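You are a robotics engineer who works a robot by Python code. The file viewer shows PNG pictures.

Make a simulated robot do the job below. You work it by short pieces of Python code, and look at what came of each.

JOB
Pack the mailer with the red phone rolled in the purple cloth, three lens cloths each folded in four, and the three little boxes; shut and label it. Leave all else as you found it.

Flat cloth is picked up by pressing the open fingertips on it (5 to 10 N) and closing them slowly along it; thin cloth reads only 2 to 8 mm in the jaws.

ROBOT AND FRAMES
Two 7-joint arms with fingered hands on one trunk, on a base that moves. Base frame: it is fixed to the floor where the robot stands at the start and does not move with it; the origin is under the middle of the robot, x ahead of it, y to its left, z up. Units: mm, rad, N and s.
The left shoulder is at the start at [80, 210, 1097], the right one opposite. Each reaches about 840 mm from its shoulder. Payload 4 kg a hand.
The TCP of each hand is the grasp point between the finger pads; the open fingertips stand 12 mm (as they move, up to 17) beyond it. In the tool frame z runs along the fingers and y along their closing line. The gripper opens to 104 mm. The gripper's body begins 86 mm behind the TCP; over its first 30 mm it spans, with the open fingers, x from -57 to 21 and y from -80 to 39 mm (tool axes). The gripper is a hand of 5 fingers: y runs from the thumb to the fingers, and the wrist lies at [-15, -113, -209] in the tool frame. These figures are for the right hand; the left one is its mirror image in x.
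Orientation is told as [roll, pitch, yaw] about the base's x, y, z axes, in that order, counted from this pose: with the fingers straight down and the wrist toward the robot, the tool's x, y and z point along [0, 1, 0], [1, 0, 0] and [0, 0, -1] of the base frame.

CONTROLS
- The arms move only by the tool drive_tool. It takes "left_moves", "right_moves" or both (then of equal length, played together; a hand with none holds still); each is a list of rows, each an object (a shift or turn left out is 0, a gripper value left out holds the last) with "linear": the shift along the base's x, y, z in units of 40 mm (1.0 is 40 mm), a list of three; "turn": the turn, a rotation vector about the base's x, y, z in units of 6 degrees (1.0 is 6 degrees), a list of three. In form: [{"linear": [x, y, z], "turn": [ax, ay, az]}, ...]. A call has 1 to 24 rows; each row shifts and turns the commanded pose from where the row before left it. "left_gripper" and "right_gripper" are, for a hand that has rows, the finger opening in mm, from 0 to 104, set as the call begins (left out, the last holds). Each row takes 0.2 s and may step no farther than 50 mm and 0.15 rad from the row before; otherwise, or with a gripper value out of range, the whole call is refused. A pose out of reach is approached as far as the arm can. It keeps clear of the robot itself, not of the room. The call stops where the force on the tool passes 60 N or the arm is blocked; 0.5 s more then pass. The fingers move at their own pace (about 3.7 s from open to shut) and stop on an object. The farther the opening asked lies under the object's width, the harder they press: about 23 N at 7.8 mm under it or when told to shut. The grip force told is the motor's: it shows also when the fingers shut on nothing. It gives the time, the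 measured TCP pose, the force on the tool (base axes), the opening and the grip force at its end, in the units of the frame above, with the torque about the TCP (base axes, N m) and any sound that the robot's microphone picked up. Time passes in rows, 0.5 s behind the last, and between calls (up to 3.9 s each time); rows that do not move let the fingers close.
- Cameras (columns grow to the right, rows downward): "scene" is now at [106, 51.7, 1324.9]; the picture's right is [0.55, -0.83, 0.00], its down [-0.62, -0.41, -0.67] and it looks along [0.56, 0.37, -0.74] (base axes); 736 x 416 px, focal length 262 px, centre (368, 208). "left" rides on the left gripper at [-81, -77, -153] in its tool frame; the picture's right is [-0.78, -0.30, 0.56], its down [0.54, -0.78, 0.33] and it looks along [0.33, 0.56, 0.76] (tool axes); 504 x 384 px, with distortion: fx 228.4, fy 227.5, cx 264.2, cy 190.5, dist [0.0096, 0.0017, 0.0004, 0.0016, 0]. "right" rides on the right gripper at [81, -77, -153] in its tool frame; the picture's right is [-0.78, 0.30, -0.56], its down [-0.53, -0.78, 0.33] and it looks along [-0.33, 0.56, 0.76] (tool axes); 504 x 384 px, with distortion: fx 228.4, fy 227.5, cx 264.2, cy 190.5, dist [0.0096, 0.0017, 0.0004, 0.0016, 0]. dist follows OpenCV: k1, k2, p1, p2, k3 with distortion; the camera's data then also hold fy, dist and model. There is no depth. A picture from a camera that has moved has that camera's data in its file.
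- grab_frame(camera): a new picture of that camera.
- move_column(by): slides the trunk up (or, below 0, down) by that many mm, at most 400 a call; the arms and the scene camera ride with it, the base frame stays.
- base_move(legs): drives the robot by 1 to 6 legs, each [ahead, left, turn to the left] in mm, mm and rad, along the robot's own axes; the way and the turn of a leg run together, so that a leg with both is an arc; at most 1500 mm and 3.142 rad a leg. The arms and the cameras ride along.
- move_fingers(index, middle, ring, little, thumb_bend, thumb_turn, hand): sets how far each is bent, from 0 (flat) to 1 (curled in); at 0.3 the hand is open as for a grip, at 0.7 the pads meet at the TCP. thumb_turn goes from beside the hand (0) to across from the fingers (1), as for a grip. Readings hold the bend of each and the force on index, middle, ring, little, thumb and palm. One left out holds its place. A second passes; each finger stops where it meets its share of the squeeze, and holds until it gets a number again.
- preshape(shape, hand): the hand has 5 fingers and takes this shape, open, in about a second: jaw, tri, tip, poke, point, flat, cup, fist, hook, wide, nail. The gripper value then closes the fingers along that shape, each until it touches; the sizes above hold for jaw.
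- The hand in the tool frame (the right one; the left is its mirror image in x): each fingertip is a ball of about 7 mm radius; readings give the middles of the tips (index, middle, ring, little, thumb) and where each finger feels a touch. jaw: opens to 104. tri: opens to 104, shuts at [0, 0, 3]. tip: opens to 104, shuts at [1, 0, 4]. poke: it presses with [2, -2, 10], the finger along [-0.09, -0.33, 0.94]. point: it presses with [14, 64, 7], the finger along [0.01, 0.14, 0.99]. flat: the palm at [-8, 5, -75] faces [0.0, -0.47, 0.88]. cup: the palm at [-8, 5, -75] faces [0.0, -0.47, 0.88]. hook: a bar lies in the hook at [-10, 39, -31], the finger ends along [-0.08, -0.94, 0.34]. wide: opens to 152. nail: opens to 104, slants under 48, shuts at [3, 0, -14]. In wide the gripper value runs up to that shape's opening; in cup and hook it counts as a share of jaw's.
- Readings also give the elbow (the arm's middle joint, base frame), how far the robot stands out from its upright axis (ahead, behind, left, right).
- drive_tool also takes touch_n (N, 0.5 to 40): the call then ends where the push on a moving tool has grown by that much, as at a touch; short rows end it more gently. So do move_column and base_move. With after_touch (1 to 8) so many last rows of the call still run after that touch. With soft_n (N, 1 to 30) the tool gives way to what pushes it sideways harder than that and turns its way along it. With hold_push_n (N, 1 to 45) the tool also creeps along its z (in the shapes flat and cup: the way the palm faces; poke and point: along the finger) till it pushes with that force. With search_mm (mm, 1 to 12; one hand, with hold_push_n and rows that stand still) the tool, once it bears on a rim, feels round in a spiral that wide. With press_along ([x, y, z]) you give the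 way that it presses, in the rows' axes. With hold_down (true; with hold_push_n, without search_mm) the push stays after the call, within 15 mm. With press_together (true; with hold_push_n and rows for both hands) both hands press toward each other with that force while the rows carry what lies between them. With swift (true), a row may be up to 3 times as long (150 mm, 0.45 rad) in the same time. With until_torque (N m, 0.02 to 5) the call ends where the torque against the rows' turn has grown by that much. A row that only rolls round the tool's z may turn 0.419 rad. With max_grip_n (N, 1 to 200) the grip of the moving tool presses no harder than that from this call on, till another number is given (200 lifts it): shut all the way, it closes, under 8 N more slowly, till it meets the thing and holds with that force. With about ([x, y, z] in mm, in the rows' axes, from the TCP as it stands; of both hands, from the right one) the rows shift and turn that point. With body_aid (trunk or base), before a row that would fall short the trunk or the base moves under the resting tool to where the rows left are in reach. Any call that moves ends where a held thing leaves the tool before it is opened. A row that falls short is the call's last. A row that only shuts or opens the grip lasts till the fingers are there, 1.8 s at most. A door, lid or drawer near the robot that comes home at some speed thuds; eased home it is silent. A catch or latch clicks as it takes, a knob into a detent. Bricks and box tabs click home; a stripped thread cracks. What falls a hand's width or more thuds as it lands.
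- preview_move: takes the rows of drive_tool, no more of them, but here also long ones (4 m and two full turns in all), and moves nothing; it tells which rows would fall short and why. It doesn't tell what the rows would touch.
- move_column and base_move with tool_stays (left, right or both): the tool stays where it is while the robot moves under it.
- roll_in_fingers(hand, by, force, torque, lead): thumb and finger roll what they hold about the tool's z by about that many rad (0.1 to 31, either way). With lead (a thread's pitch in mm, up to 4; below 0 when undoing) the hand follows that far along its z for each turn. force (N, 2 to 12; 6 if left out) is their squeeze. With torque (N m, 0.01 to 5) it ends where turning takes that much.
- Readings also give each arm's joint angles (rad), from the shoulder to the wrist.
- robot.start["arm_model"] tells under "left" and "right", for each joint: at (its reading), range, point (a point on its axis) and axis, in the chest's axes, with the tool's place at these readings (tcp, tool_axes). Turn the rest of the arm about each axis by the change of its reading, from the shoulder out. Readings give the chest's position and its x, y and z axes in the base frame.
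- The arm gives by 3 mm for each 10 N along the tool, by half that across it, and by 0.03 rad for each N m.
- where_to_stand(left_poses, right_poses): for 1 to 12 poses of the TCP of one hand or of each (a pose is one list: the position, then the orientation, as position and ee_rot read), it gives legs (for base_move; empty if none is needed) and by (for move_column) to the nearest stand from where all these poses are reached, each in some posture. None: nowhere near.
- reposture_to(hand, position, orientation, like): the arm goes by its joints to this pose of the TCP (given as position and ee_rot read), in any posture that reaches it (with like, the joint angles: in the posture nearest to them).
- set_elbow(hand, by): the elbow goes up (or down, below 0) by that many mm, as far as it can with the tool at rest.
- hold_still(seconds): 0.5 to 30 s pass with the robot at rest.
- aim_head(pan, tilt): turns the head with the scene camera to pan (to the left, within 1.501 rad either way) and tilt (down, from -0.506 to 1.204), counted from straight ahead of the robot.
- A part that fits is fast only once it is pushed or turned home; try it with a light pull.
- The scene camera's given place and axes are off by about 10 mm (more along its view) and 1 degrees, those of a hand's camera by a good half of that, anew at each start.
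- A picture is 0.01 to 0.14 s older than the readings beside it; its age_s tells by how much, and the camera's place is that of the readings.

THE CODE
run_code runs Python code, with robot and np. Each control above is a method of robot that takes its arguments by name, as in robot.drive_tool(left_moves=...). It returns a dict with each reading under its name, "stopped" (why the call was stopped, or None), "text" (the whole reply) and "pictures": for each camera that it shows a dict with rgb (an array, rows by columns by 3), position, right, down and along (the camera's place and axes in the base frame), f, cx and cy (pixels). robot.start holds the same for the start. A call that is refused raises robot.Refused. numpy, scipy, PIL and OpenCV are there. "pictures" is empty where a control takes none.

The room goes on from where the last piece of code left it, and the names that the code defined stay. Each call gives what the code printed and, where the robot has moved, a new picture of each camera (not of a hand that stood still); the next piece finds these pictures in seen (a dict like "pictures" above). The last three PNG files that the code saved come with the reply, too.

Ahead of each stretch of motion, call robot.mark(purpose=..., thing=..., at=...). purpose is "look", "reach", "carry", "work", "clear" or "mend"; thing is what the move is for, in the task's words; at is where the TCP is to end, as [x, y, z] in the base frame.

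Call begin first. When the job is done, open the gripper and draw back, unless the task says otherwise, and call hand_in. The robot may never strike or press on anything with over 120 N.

Request:
begin()

```text
The code runs in /workdir/runs/start0.
clock: 0.0
left_position: [357.6, 433.5, 918.4]
left_ee_rot: [-0.002, 0.002, 0.0]
left_contact_force: [0.0, 0.0, 0.0]
left_wrist_torque: [0.0, 0.0, 0.0]
left_opening: 103.6
left_grip_force: 0.0
left_shape: jaw
left_bend: [0.3, 0.3, 0.3, 0.3, 0.3, 0.97]
left_finger forces: [0.0, 0.0, 0.0, 0.0, 0.0, 0.1]
left_fingertips: [[-5.2, 58.7, 3.2], [11.3, 58.3, 4.0], [27.9, 60.6, 0.1], [43.5, 57.3, -18.9], [-0.6, -59.8, 1.3]]
left_joint angles: [1.627, 0.885, -0.805, 2.005, 1.114, -1.784, -0.112]
left_elbow: [53.0, 432.0, 896.0]
right_position: [425.2, 50.4, 967.8]
right_ee_rot: [-0.002, 0.002, 0.0]
right_contact_force: [0.0, 0.0, 0.0]
right_wrist_torque: [0.0, 0.0, 0.0]
right_opening: 103.6
right_grip_force: 0.1
right_shape: jaw
right_bend: [0.3, 0.3, 0.3, 0.3, 0.3, 0.97]
right_finger forces: [0.0, 0.0, 0.1, 0.0, 0.0, 0.0]
right_fingertips: [[6.0, 58.0, 3.4], [-11.2, 59.4, 4.3], [-27.9, 57.9, 0.4], [-42.6, 57.0, -19.6], [0.1, -59.2, 2.4]]
right_joint angles: [-1.433, 1.152, 0.81, 1.787, -1.175, -1.703, -0.019]
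right_elbow: [103.0, 58.0, 962.0]
trunk travel left (down, up): [-472.0, 368.0]
robot x, y, heading: [-1.3, -1.0, 0.004]
stands out: [500.0, 270.0, 510.0, 280.0]
chest position: [1.6, 2.1, 1096.6]
chest axes: [[1.0, 0.0, -0.0015], [0.0, 1.0, -0.002], [0.0015, 0.002, 1.0]]
head pan, tilt: [0.586, 0.838]
at 0 s; pictures: scene, right, left
```

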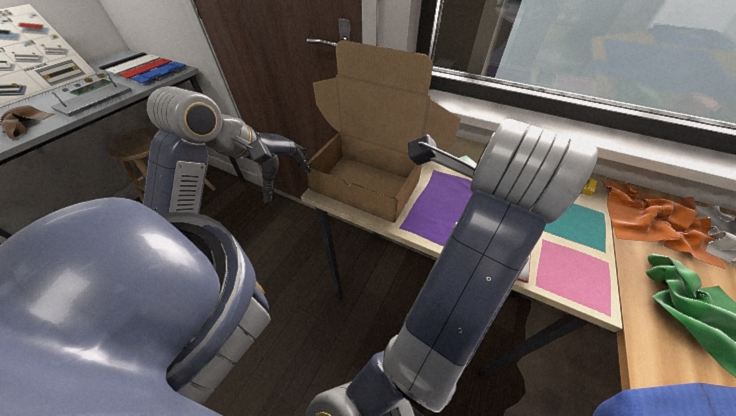

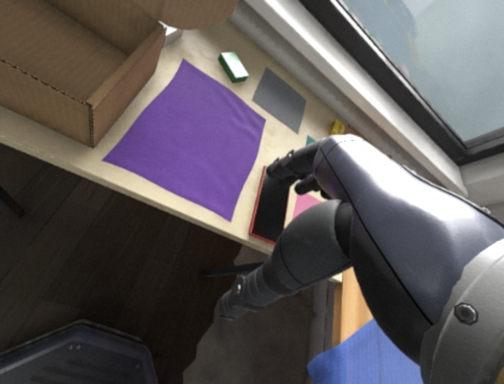

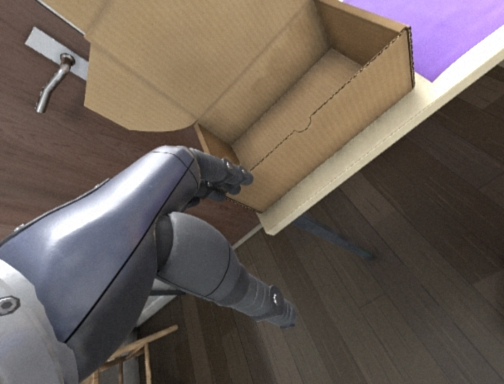

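```python
import os, json
s=robot.start
for k,v in s.items():
    if k not in('pictures','text'): print(k, v)
for k,p in s['pictures'].items():
    print(k,{a:b for a,b in p.items() if a!='rgb'}, p['rgb'].shape)
print(os.getcwd(), os.listdir('.'))
print([m for m in dir(robot) if not m.startswith('_')])
```

```text
stopped None
clock 0.0
left_position [357.6, 433.5, 918.4]
left_ee_rot [-0.002, 0.002, 0.0]
left_contact_force [0.0, 0.0, 0.0]
left_wrist_torque [0.0, 0.0, 0.0]
left_opening 103.6
left_grip_force 0.0
left_shape jaw
left_bend [0.3, 0.3, 0.3, 0.3, 0.3, 0.97]
left_finger forces [0.0, 0.0, 0.0, 0.0, 0.0, 0.1]
left_fingertips [[-5.2, 58.7, 3.2], [11.3, 58.3, 4.0], [27.9, 60.6, 0.1], [43.5, 57.3, -18.9], [-0.6, -59.8, 1.3]]
left_joint angles [1.627, 0.885, -0.805, 2.005, 1.114, -1.784, -0.112]
left_elbow [53.0, 432.0, 896.0]
right_position [425.2, 50.4, 967.8]
right_ee_rot [-0.002, 0.002, 0.0]
right_contact_force [0.0, 0.0, 0.0]
right_wrist_torque [0.0, 0.0, 0.0]
right_opening 103.6
right_grip_force 0.1
right_shape jaw
right_bend [0.3, 0.3, 0.3, 0.3, 0.3, 0.97]
right_finger forces [0.0, 0.0, 0.1, 0.0, 0.0, 0.0]
right_fingertips [[6.0, 58.0, 3.4], [-11.2, 59.4, 4.3], [-27.9, 57.9, 0.4], [-42.6, 57.0, -19.6], [0.1, -59.2, 2.4]]
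right_joint angles [-1.433, 1.152, 0.81, 1.787, -1.175, -1.703, -0.019]
right_elbow [103.0, 58.0, 962.0]
trunk travel left (down, up) [-472.0, 368.0]
robot x, y, heading [-1.3, -1.0, 0.004]
stands out [500.0, 270.0, 510.0, 280.0]
chest position [1.6, 2.1, 1096.6]
chest axes [[1.0, 0.0, -0.0015], [0.0, 1.0, -0.002], [0.0015, 0.002, 1.0]]
head pan, tilt [0.586, 0.838]
arm_model {'left': {'at': [1.62665, 0.88558, -0.80512, 2.00608, 1.11422, -1.78303, -0.11118], 'range': [[-1.8675, 1.8675], [-1.15192, 2.16421], [-2.56563, 2.56563], [0.03491, 2.56563], [-2.86234, 2.86234], [-2.00713, 2.00713], [-3.00197, 3.00197]], 'point': [[78.3, 207.7, 70.6], [78.4, 207.8, 0.6], [74.6, 277.5, -56.2], [51.8, 430.6, -199.6], [108.9, 422.7, -120.2], [241.0, 444.4, 33.7], [283.3, 444.5, -22.1]], 'axis': [[-0.0015, -0.002, 1.0], [0.9984, 0.0558, 0.0016], [0.0423, -0.7743, 0.6314], [0.7182, -0.4158, -0.558], [-0.6477, -0.1061, -0.7545], [0.0882, -0.994, 0.0641], [-0.6034, -0.0021, 0.7975]], 'slides': [False, False, False, False, False, False, False], 'tcp': [354.9, 429.9, -175.3], 'tool_axes': [[0.0003, 1.0, 0.0029], [1.0, -0.0003, 0.0019], [0.0019, 0.0029, -1.0]]}, 'right': {'at': [-1.43292, 1.15122, 0.81018, 1.78757, -1.1753, -1.70414, -0.01937], 'range': [[-1.8675, 1.8675], [-1.15192, 2.16421], [-2.56563, 2.56563], [0.03491, 2.56563], [-2.86234, 2.86234], [-2.00713, 2.00713], [-3.00197, 3.00197]], 'point': [[78.3, -212.3, 69.8], [78.4, -212.2, -0.2], [89.7, -130.7, -36.7], [101.1, 55.9, -134.4], [163.6, 35.4, -61.7], [308.5, 31.0, 81.8], [350.7, 31.2, 26.0]], 'axis': [[0.0015, 0.002, -1.0], [0.9905, -0.1374, 0.0012], [0.1261, 0.9054, -0.4053], [0.6433, -0.3857, -0.6614], [0.7104, -0.0215, 0.7035], [-0.0157, -0.9998, -0.0147], [0.603, 0.0023, -0.7978]], 'slides': [False, False, False, False, False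, False, False], 'tcp': [422.3, 46.6, -127.2], 'tool_axes': [[0.0002, 1.0, 0.003], [1.0, -0.0002, 0.0015], [0.0015, 0.003, -1.0]]}}
scene {'position': array([ 106. ,   51.7, 1324.9]), 'right': array([ 5.531e-01, -8.331e-01,  8.000e-04]), 'down': array([-0.6202, -0.4124, -0.6672]), 'along': array([ 0.5562,  0.3685, -0.7449]), 'f': 262.0, 'cx': 368.0, 'cy': 208.0, 'age_s': 0.029} (416, 736, 3)
right {'position': array([ 348.8,  132. , 1120.9]), 'right': array([ 0.2973, -0.7759,  0.5563]), 'down': array([-0.7763, -0.5357, -0.3322]), 'along': array([ 0.5558, -0.3331, -0.7616]), 'f': 228.4, 'cx': 264.2, 'cy': 190.5, 'fy': 227.5, 'dist': array([0.0096, 0.0017, 0.0004, 0.0016, 0.    ]), 'model': 'radial', 'age_s': 0.04} (384, 504, 3)
left {'position': array([ 280.5,  352. , 1070.5]), 'right': array([-0.295 , -0.7763, -0.557 ]), 'down': array([-0.7775,  0.5339, -0.3322]), 'along': array([ 0.5553,  0.335 , -0.7611]), 'f': 228.4, 'cx': 264.2, 'cy': 190.5, 'fy': 227.5, 'dist': array([0.0096, 0.0017, 0.0004, 0.0016, 0.    ]), 'model': 'radial', 'age_s': 0.054} (384, 504, 3)
/workdir/runs/start0 ['now.json', '.link', '.new', '.mark', '.shown', 'printed.txt', 'pics']
['Refused', 'start']
at 0 s; pictures: none, as the robot has not moved
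```

```python
import cv2
from PIL import Image
from scipy.spatial.transform import Rotation as Rot
np.set_printoptions(precision=1, suppress=True, linewidth=160)
def save(name, rgb, box=None, scale=2, grid=0, gain=1.0):
    im=rgb
    x0=y0=0
    if box is not None:
        x0,y0,x1,y1=box; im=im[y0:y1,x0:x1]
    im=cv2.resize(im,None,fx=scale,fy=scale,interpolation=cv2.INTER_CUBIC)
    if gain!=1: im=np.clip(im.astype(float)*gain,0,255).astype(np.uint8)
    im=np.ascontiguousarray(im)
    if grid:
        h,w=im.shape[:2]
        for gx in range((x0//grid+1)*grid, x0+int(w/scale), grid):
            X=int((gx-x0+0.5)*scale)
            cv2.line(im,(X,0),(X,8),(255,255,0),1); cv2.putText(im,str(gx),(X-12,20),cv2.FONT_HERSHEY_SIMPLEX,0.4,(255,255,0),1)
        for gy in range((y0//grid+1)*grid, y0+int(h/scale), grid):
            Y=int((gy-y0+0.5)*scale)
            cv2.line(im,(0,Y),(8,Y),(255,255,0),1); cv2.putText(im,str(gy),(10,Y+4),cv2.FONT_HERSHEY_SIMPLEX,0.4,(255,255,0),1)
    Image.fromarray(im).save(name)
def Kd(p):
    K=np.array([[p['f'],0,p['cx']],[0,p.get('fy',p['f']),p['cy']],[0,0,1.]])
    d=np.array(p.get('dist',np.zeros(5)),float)
    return K,d
def camR(p):
    M=np.array([p['right'],p['down'],p['along']],float).T
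    U,S,Vt=np.linalg.svd(M); return U@Vt
def ray(p,u,v):
    K,d=Kd(p)
    n=cv2.undistortPoints(np.array([[[u,v]]],float),K,d)[0,0]
    r=camR(p)@np.array([n[0],n[1],1.])
    return np.array(p['position'],float), r/np.linalg.norm(r)
def onz(p,u,v,z):
    o,r=ray(p,u,v); return o+r*(z-o[2])/r[2]
def proj(p,P):
    P=np.atleast_2d(np.array(P,float))
    K,d=Kd(p)
    c=(P-np.array(p['position']))@camR(p)
    uv,_=cv2.projectPoints(c.reshape(-1,1,3),np.zeros(3),np.zeros(3),K,d)
    return uv.reshape(-1,2)
def tri(obs):
    A=np.zeros((3,3));b=np.zeros(3);rs=[]
    for p,u,v in obs:
        o,r=ray(p,u,v);M=np.eye(3)-np.outer(r,r);A+=M;b+=M@o;rs.append((o,M))
    X=np.linalg.solve(A,b)
    return X,[round(float(np.linalg.norm(M@(X-o))),1) for o,M in rs]
def ortho(p,z,xr,yr,res=1.0):
    xs=np.arange(xr[1],xr[0],-res); ys=np.arange(yr[1],yr[0],-res)
    X,Y=np.meshgrid(xs,ys,indexing='ij')
    P=np.stack([X.ravel(),Y.ravel(),np.full(X.size,z)],1)
    c=(P-np.array(p['position']))@camR(p)
    K,d=Kd(p)
    xn=c[:,0]/c[:,2];yn=c[:,1]/c[:,2];r2=xn*xn+yn*yn
    k=1+d[0]*r2+d[1]*r2*r2
    xd=xn*k+2*d[2]*xn*yn+d[3]*(r2+2*xn*xn); yd=yn*k+d[2]*(r2+2*yn*yn)+2*d[3]*xn*yn
    u=K[0,0]*xd+K[0,2]; v=K[1,1]*yd+K[1,2]
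    u[c[:,2]<=0]=-10
    im=cv2.remap(p['rgb'],u.reshape(X.shape).astype(np.float32),v.reshape(X.shape).astype(np.float32),cv2.INTER_CUBIC)
    return im
def save_ortho(name,p,z,xr,yr,res=0.5,step=50,gain=1.0):
    im=ortho(p,z,xr,yr,res)
    im=np.ascontiguousarray(np.clip(im*float(gain),0,255).astype(np.uint8))
    ov=im.copy()
    for x in range(int(np.ceil(xr[0]/step)*step),int(xr[1]),step):
        r=int((xr[1]-x)/res); cv2.line(ov,(0,r),(im.shape[1],r),(0,255,255),1)
    for y in range(int(np.ceil(yr[0]/step)*step),int(yr[1]),step):
        c=int((yr[1]-y)/res); cv2.line(ov,(c,0),(c,im.shape[0]),(0,255,255),1)
    im=cv2.addWeighted(im,0.75,ov,0.25,0)
    for x in range(int(np.ceil(xr[0]/step)*step),int(xr[1]),step):
        r=int((xr[1]-x)/res); cv2.putText(im,str(x),(2,r-2),cv2.FONT_HERSHEY_SIMPLEX,0.45,(255,255,0),1)
    for y in range(int(np.ceil(yr[0]/step)*step),int(yr[1]),step):
        c=int((yr[1]-y)/res); cv2.putText(im,str(y),(c+2,12),cv2.FONT_HERSHEY_SIMPLEX,0.45,(255,255,0),1)
    Image.fromarray(im).save(name)
P0=s['pictures']
save('a.png',P0['scene']['rgb'],(280,20,680,340),3,grid=20)
save('b.png',P0['right']['rgb'],None,2.5,grid=20)
save('c.png',P0['left']['rgb'],None,2.5,grid=20)
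```

```text
at 0 s; pictures: a.png, b.png, c.png
```

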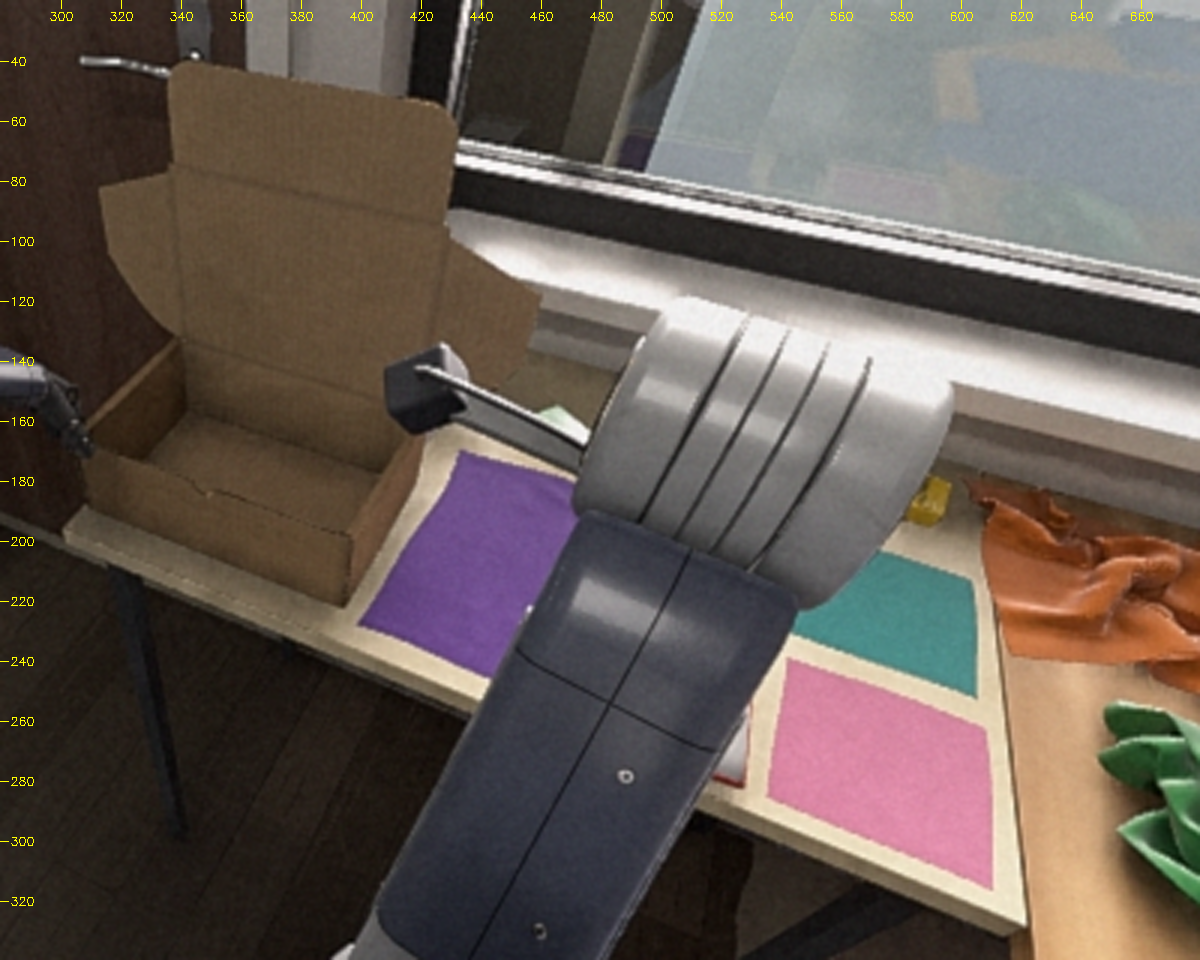

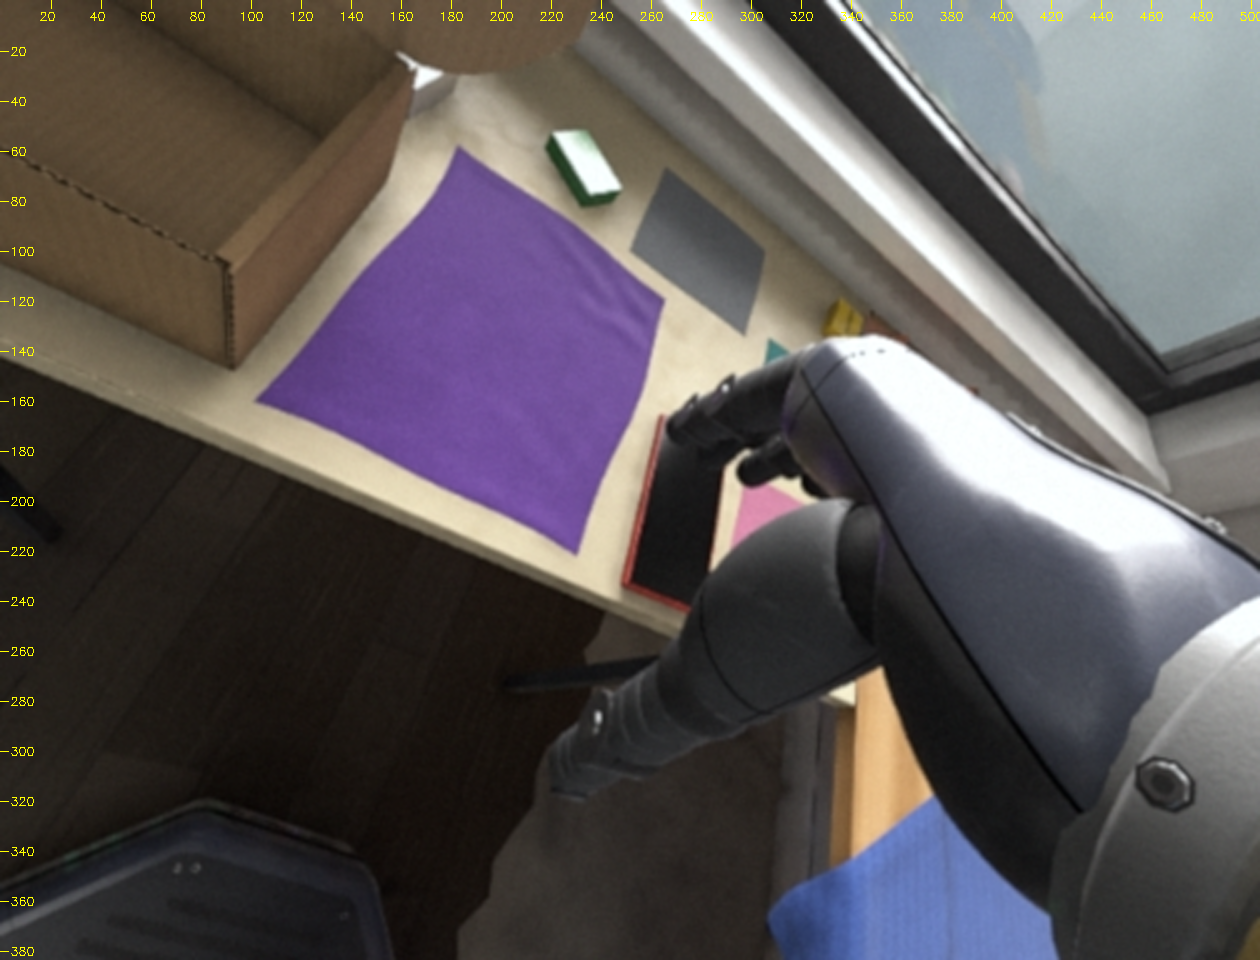

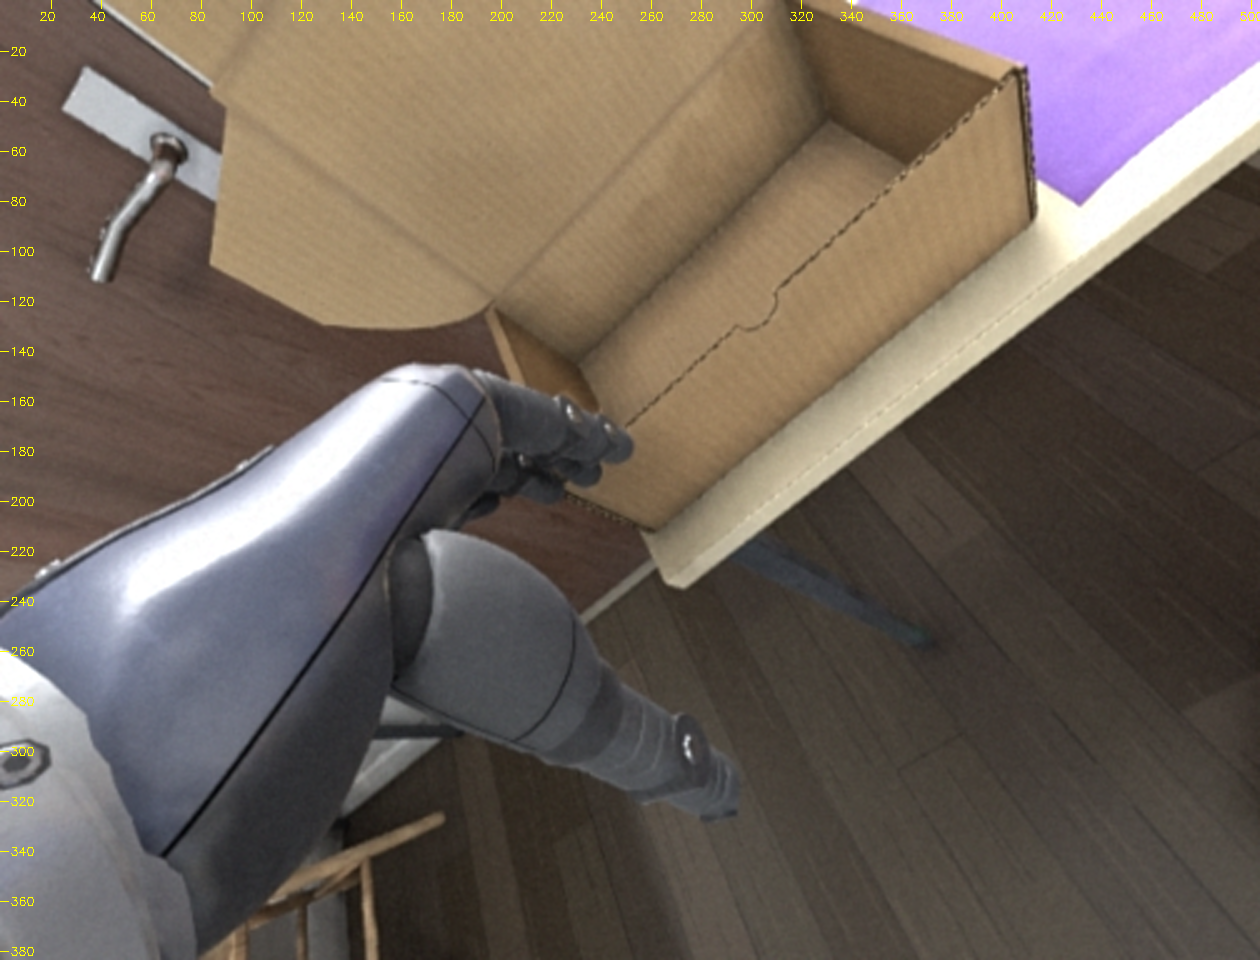

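```python
S,R_,L_=P0['scene'],P0['right'],P0['left']
print('purple NL',tri([(S,399.5,227.5),(R_,102,159.5),(L_,432,81.5)]), tri([(R_,102,159.5),(L_,432,81.5)]))
print('purple FL',tri([(S,433,170),(R_,183,57.5)]))
print('box FR bot',tri([(S,394,221),(R_,92,147),(L_,413,87)]), tri([(R_,92,147),(L_,413,87)]))
print('box FR top',tri([(S,395,197.5),(R_,90,104),(L_,409,27)]), tri([(R_,90,104),(L_,409,27)]))
print('box FL bot',tri([(S,309,188),(L_,261,211)]))
print('box BL top',tri([(S,339,132),(L_,196,122)]))
print('table NL',tri([(S,301,196),(L_,266,231)]))
print('dust L tip',tri([(S,312.5,82),(L_,84,104)]))
print('lid L top',tri([(S,337,76),(L_,88,40)]))
print('box BR in bot',tri([(S,405,176),(R_,129,54),(L_,331,48)]))
print('box BL in bot',tri([(S,343,157),(L_,232,145)]))
print('phone',tri([(S,527,281),(R_,276,243)]))
```

```text
purple NL (array([485.4, 215.1, 789.5]), [8.6, 4.0, 5.7]) (array([481.3, 217.6, 788.9]), [2.1, 2.1])
purple FL (array([ 350.7,  126.7, 1121. ]), [5.6, 5.6])
box FR bot (array([491.7, 233.7, 794.3]), [8.5, 2.8, 6.1]) (array([488.7, 235.2, 791.2]), [1.9, 1.9])
box FR top (array([490.5, 234.9, 881.4]), [7.2, 1.2, 6.9]) (array([488.1, 235.3, 878.4]), [3.3, 3.3])
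box FL bot (array([447.7, 480.1, 816.9]), [7.5, 7.5])
box BL top (array([671.5, 535.8, 856.3]), [6.6, 6.6])
table NL (array([418. , 484.5, 810.5]), [6.5, 6.5])
dust L tip (array([671.6, 621.3, 999.3]), [0.6, 0.6])
lid L top (array([ 674.7,  529.2, 1035.3]), [0.4, 0.4])
box BR in bot (array([625.8, 275.4, 825.9]), [9.8, 3.3, 11.8])
box BL in bot (array([664.7, 525.3, 764.8]), [7.4, 7.4])
phone (array([529. , -93.9, 765.4]), [8.8, 8.8])
at 0 s; pictures: none, as the robot has not moved
```

```python
save_ortho('a.png',S,790,(380,950),(-500,620),res=0.8)
save_ortho('b.png',R_,790,(380,950),(-500,620),res=0.8)
save_ortho('c.png',L_,790,(380,950),(-500,620),res=0.8)
```

```text
at 0 s; pictures: a.png, b.png, c.png
```

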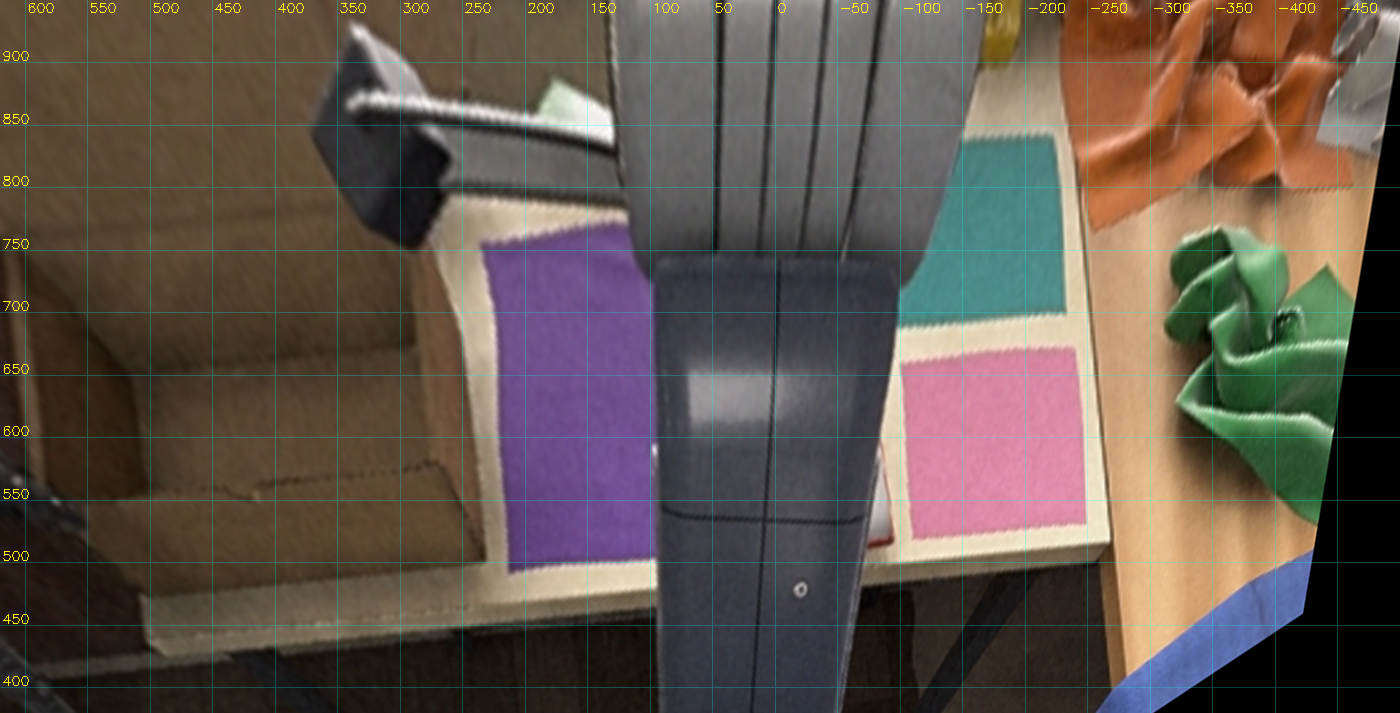

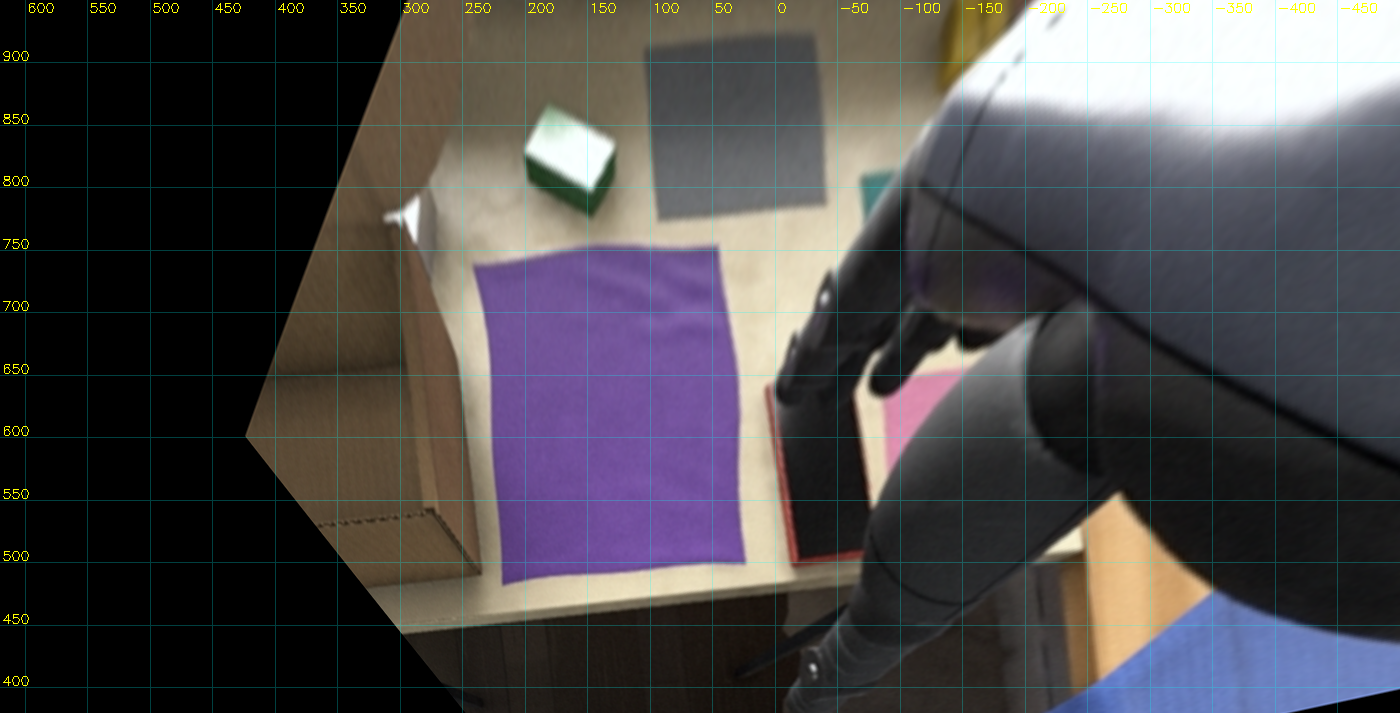

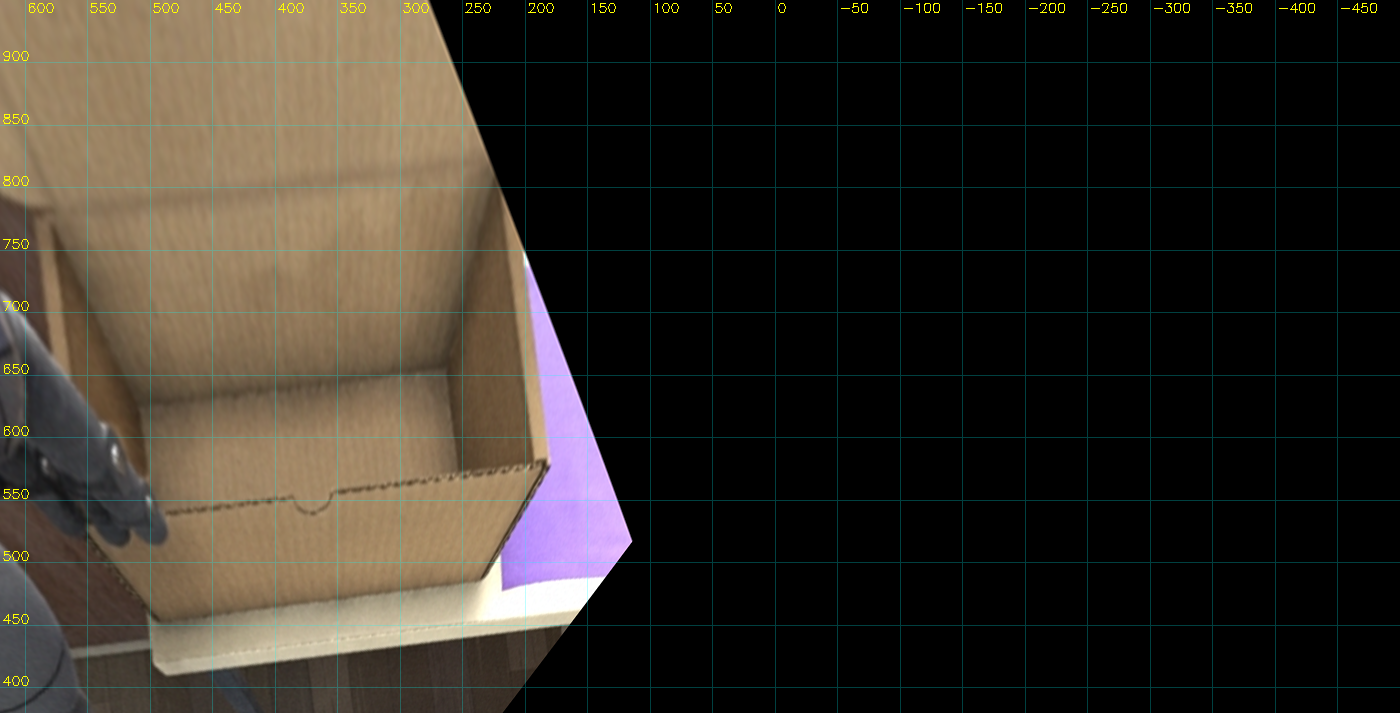

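```python
R0=np.array([[0,1,0],[1,0,0],[0,0,-1.]]).T
def rpy2R(rpy): return Rot.from_euler('xyz',rpy).as_matrix()@R0
def R2rpy(R): return Rot.from_matrix(R@R0.T).as_euler('xyz')
last={}
def upd(r):
    global last
    for k,v in r.items():
        if k not in('pictures','text'): last[k]=v
    return r
upd(s)
cmd={h:(np.array(s[h+'_position'],float),rpy2R(s[h+'_ee_rot'])) for h in('left','right')}
def pose(h): return np.array(last[h+'_position'],float),rpy2R(last[h+'_ee_rot'])
def brief(r,hs=('left','right')):
    print('t',r.get('clock'),'stopped:',r.get('stopped'))
    for h in hs:
        if h+'_position' in r:
            print(h,'pos',r[h+'_position'],'rot',r[h+'_ee_rot'],'F',r[h+'_contact_force'],'T',r[h+'_wrist_torque'],'open',r[h+'_opening'],'grip',r[h+'_grip_force'],'ff',r.get(h+'_finger forces'),'elb',r.get(h+'_elbow'))
    known=('clock','left_','right_','trunk','robot x','stands','chest','head')
    for l in r['text'].split('\n'):
        if not l.startswith(known): print('  >',l)
def rows_between(p0,R0_,p1,R1,n):
    rv=Rot.from_matrix(R1@R0_.T).as_rotvec()/n
    d=(np.array(p1)-p0)/n
    return [{'linear':[float(x) for x in d/40],'turn':[float(x) for x in np.degrees(rv)/6]} for _ in range(n)]
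r=robot.preview_move(right_moves=rows_between(*cmd['right'],[470,-260,1010],rpy2R([0,0,0]),8))
print(r['text'])
```

```text
every row is in reach
right fingertips at the last pose, as now bent (base frame): [[527.0, -255.0, 1008.0], [528.0, -272.0, 1007.0], [528.0, -289.0, 1011.0], [526.0, -304.0, 1030.0], [410.0, -261.0, 1009.0]]
at 0 s; pictures: scene
```

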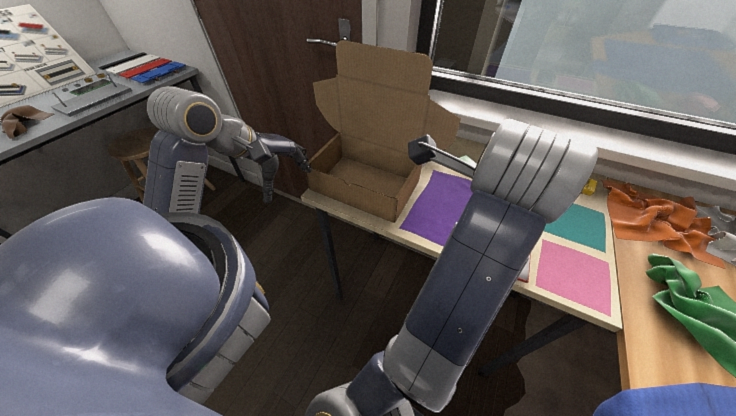

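```python
from scipy.spatial.transform import Slerp
def path_rows(start, wps, step=40., astep=0.12, n=None):
    """start (p,R); wps list of (p,R). returns rows"""
    rows=[]; p,R=start
    for w in wps:
        q,Q=np.array(w[0],float),w[1]
        if Q is None: Q=R
        ang=np.linalg.norm(Rot.from_matrix(Q@R.T).as_rotvec())
        k=w[2] if len(w)>2 else max(1,int(np.ceil(max(np.linalg.norm(q-p)/step,ang/astep)-1e-6)))
        rows+=rows_between(p,R,q,Q,k); p,R=q,Q
    return rows,(p,R)
def go(h,wps,grip=None,step=40.,astep=0.12,start=None,preview=False,quiet=False,**kw):
    st=start if start is not None else cmd[h]
    rows,end=path_rows(st,wps,step,astep)
    if preview:
        r=robot.preview_move(**{h+'_moves':rows[:24]}); print(len(rows),r['text']); return r
    assert len(rows)<=24, len(rows)
    a={h+'_moves':rows}
    if grip is not None: a[h+'_gripper']=float(grip)
    r=upd(robot.drive_tool(**a,**kw))
    if r['stopped'] or any(k in kw for k in('hold_push_n','soft_n')): cmd[h]=pose(h)
    else: cmd[h]=end
    if not quiet: brief(r,(h,))
    return r
def Y(deg,roll=0,pitch=0): return rpy2R(np.radians([roll,pitch,deg]))
go('right',[([540,-170,1000],Y(96))],preview=True)
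```

```text
14 every row is in reach
right fingertips at the last pose, as now bent (base frame): [[527.0, -113.0, 998.0], [544.0, -111.0, 997.0], [561.0, -109.0, 1001.0], [576.0, -109.0, 1020.0], [545.0, -229.0, 999.0]]
at 0 s; pictures: scene
```

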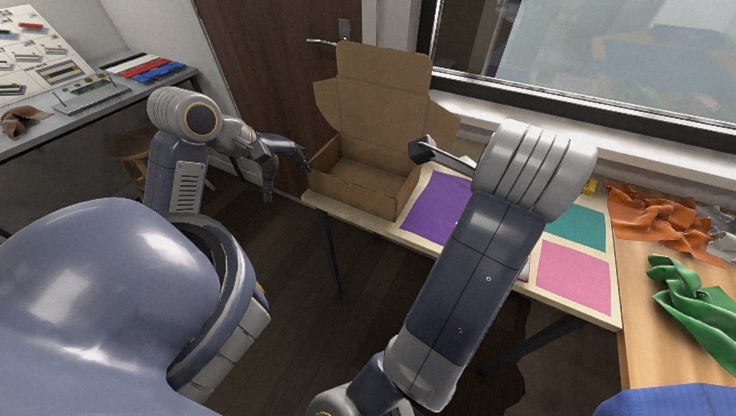

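```python
robot.mark(purpose='reach',thing='red phone',at=[550,-130,980])
r=go('right',[([550,-130,980],Y(96))])
robot.mark(purpose='look',thing='table with the things to pack',at=[550,-130,980])
r=upd(robot.aim_head(pan=0.15,tilt=0.72))
print(r['text'])
def grab(c): return robot.grab_frame(camera=c)['pictures'][c]
P1={c:grab(c) for c in('scene','right')}
save('a.png',P1['scene']['rgb'],None,2,grid=20)
save('b.png',P1['right']['rgb'],None,2.5,grid=20)
```

```text
t 4.0 stopped: None
right pos [549.3, -130.6, 980.5] rot [0.0, 0.002, 1.676] F [0.1, 0.5, 1.8] T [-0.23, 0.03, 0.1] open 103.6 grip 0.1 ff [0.0, 0.0, 0.1, 0.0, 0.0, 0.0] elb [331.0, -65.0, 1176.0]
  > right joints allow a turn about the tool's z of: [0.349, -0.524]
clock: 5.3
left_position: [357.8, 433.9, 918.5]
left_ee_rot: [-0.002, 0.002, 0.0]
left_contact_force: [-0.2, -0.3, -0.4]
left_wrist_torque: [0.15, -0.07, -0.11]
left_opening: 103.6
left_grip_force: 0.1
left_shape: jaw
left_bend: [0.3, 0.3, 0.3, 0.3, 0.3, 0.97]
left_finger forces: [0.0, 0.1, 0.1, 0.0, 0.0, 0.0]
left_fingertips: [[-5.2, 58.7, 3.2], [11.3, 58.3, 4.0], [27.9, 60.6, 0.1], [43.5, 57.3, -18.9], [-0.6, -59.8, 1.3]]
left_joint angles: [1.628, 0.888, -0.801, 2.002, 1.119, -1.785, -0.113]
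left_elbow: [53.0, 433.0, 896.0]
right_position: [549.3, -130.6, 980.7]
right_ee_rot: [0.0, 0.002, 1.676]
right_contact_force: [0.1, 0.6, 1.8]
right_wrist_torque: [-0.25, 0.03, 0.1]
right_opening: 103.6
right_grip_force: 0.1
right_shape: jaw
right_bend: [0.3, 0.3, 0.3, 0.3, 0.3, 0.97]
right_finger forces: [0.1, 0.1, 0.0, 0.1, 0.0, 0.0]
right_fingertips: [[6.0, 58.0, 3.4], [-11.2, 59.4, 4.3], [-27.9, 57.9, 0.4], [-42.6, 57.0, -19.6], [0.1, -59.2, 2.4]]
right_joint angles: [-0.454, 1.834, 1.651, 1.023, -1.29, -2.014, -2.1]
right_elbow: [331.0, -65.0, 1176.0]
trunk travel left (down, up): [-472.0, 368.0]
robot x, y, heading: [-1.3, -1.0, 0.004]
stands out: [620.0, 270.0, 510.0, 300.0]
chest position: [2.6, 1.4, 1095.8]
chest axes: [[1.0, 0.0, -0.0024], [0.0, 1.0, -0.0013], [0.0024, 0.0013, 1.0]]
head pan, tilt: [0.152, 0.723]
at 5 s; pictures: scene, right, a.png, b.png
```

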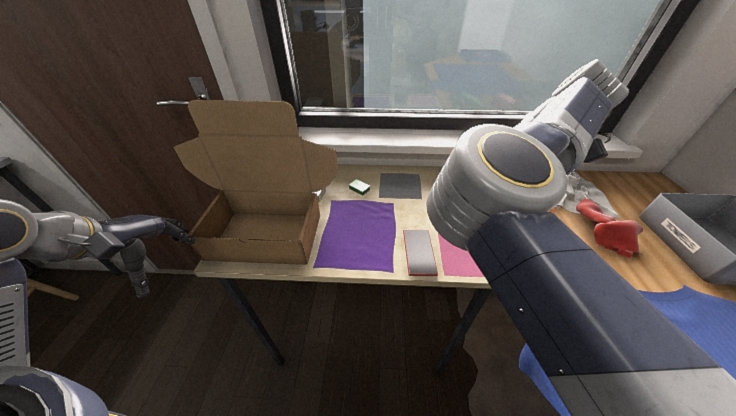

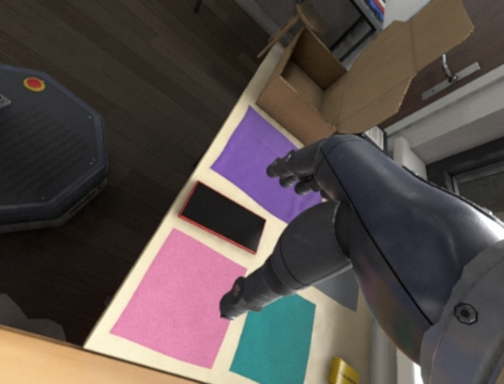

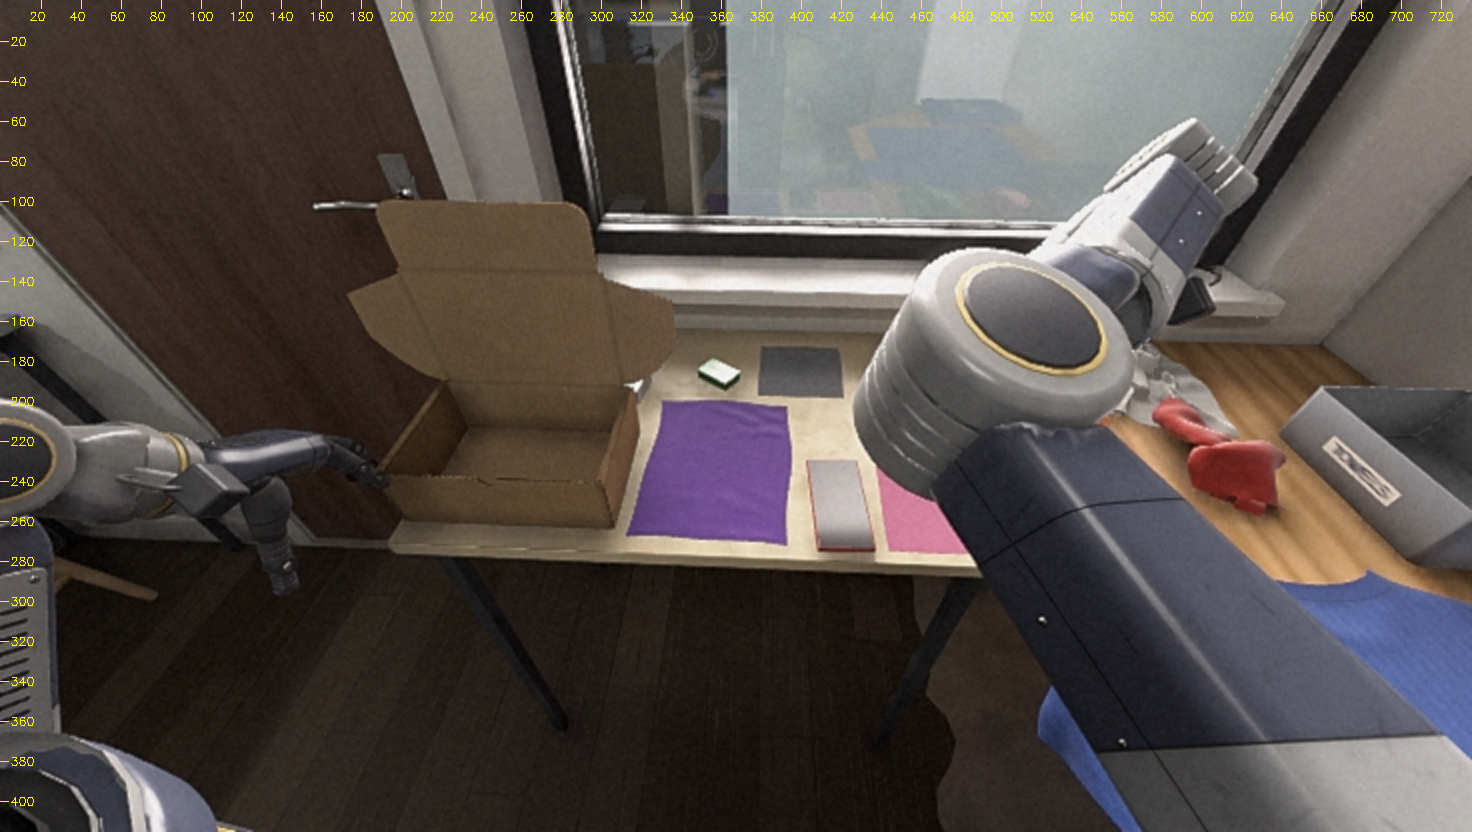

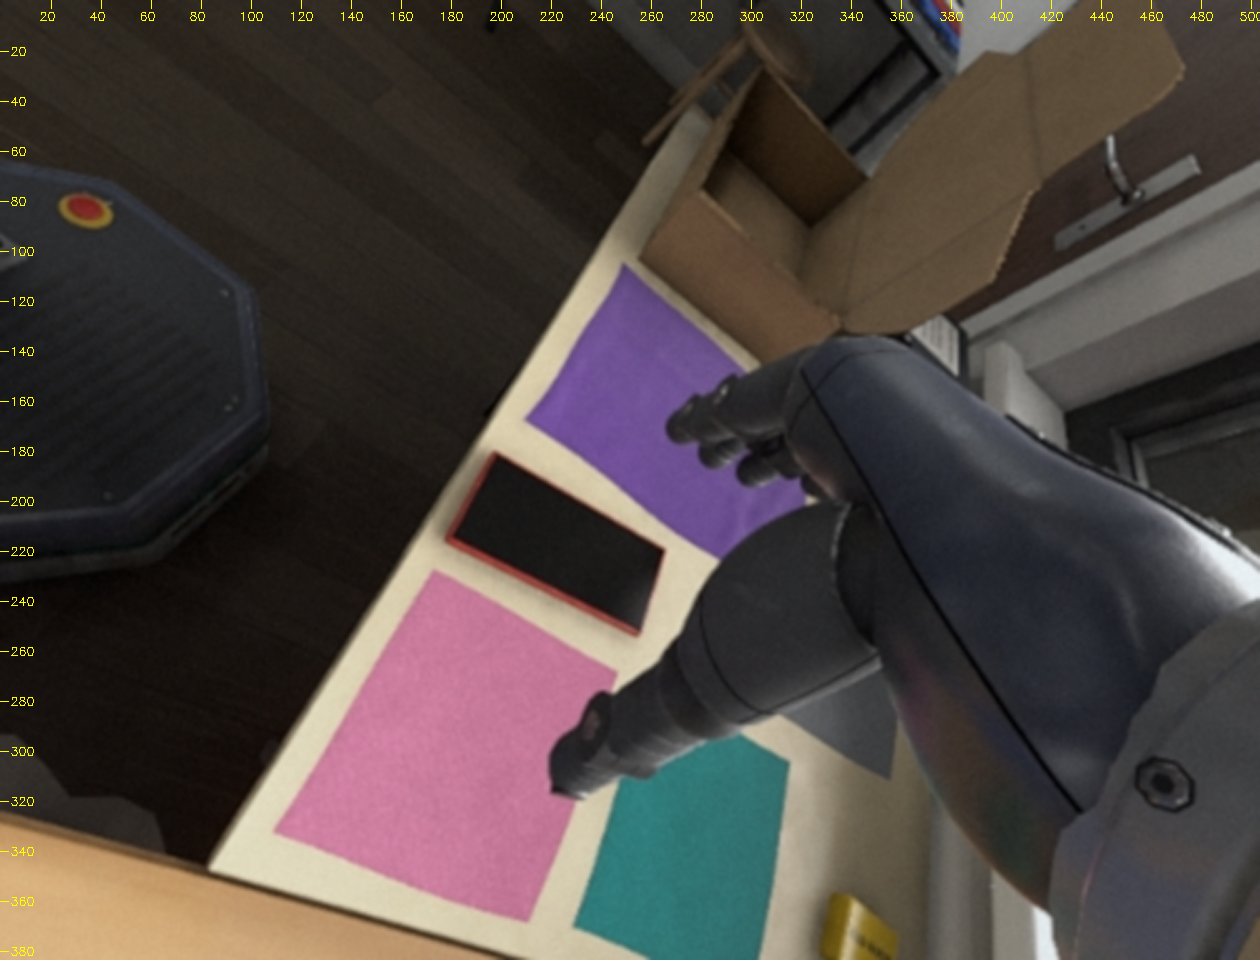

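```python
save('a.png',P1['right']['rgb'],(320,90,440,190),8,grid=10,gain=1.4)
save('b.png',P1['scene']['rgb'],(280,140,440,290),7,grid=10,gain=1.3)
save_ortho('c.png',P1['right'],790,(380,1000),(-400,620),res=0.8)
```

```text
at 5 s; pictures: a.png, b.png, c.png
```

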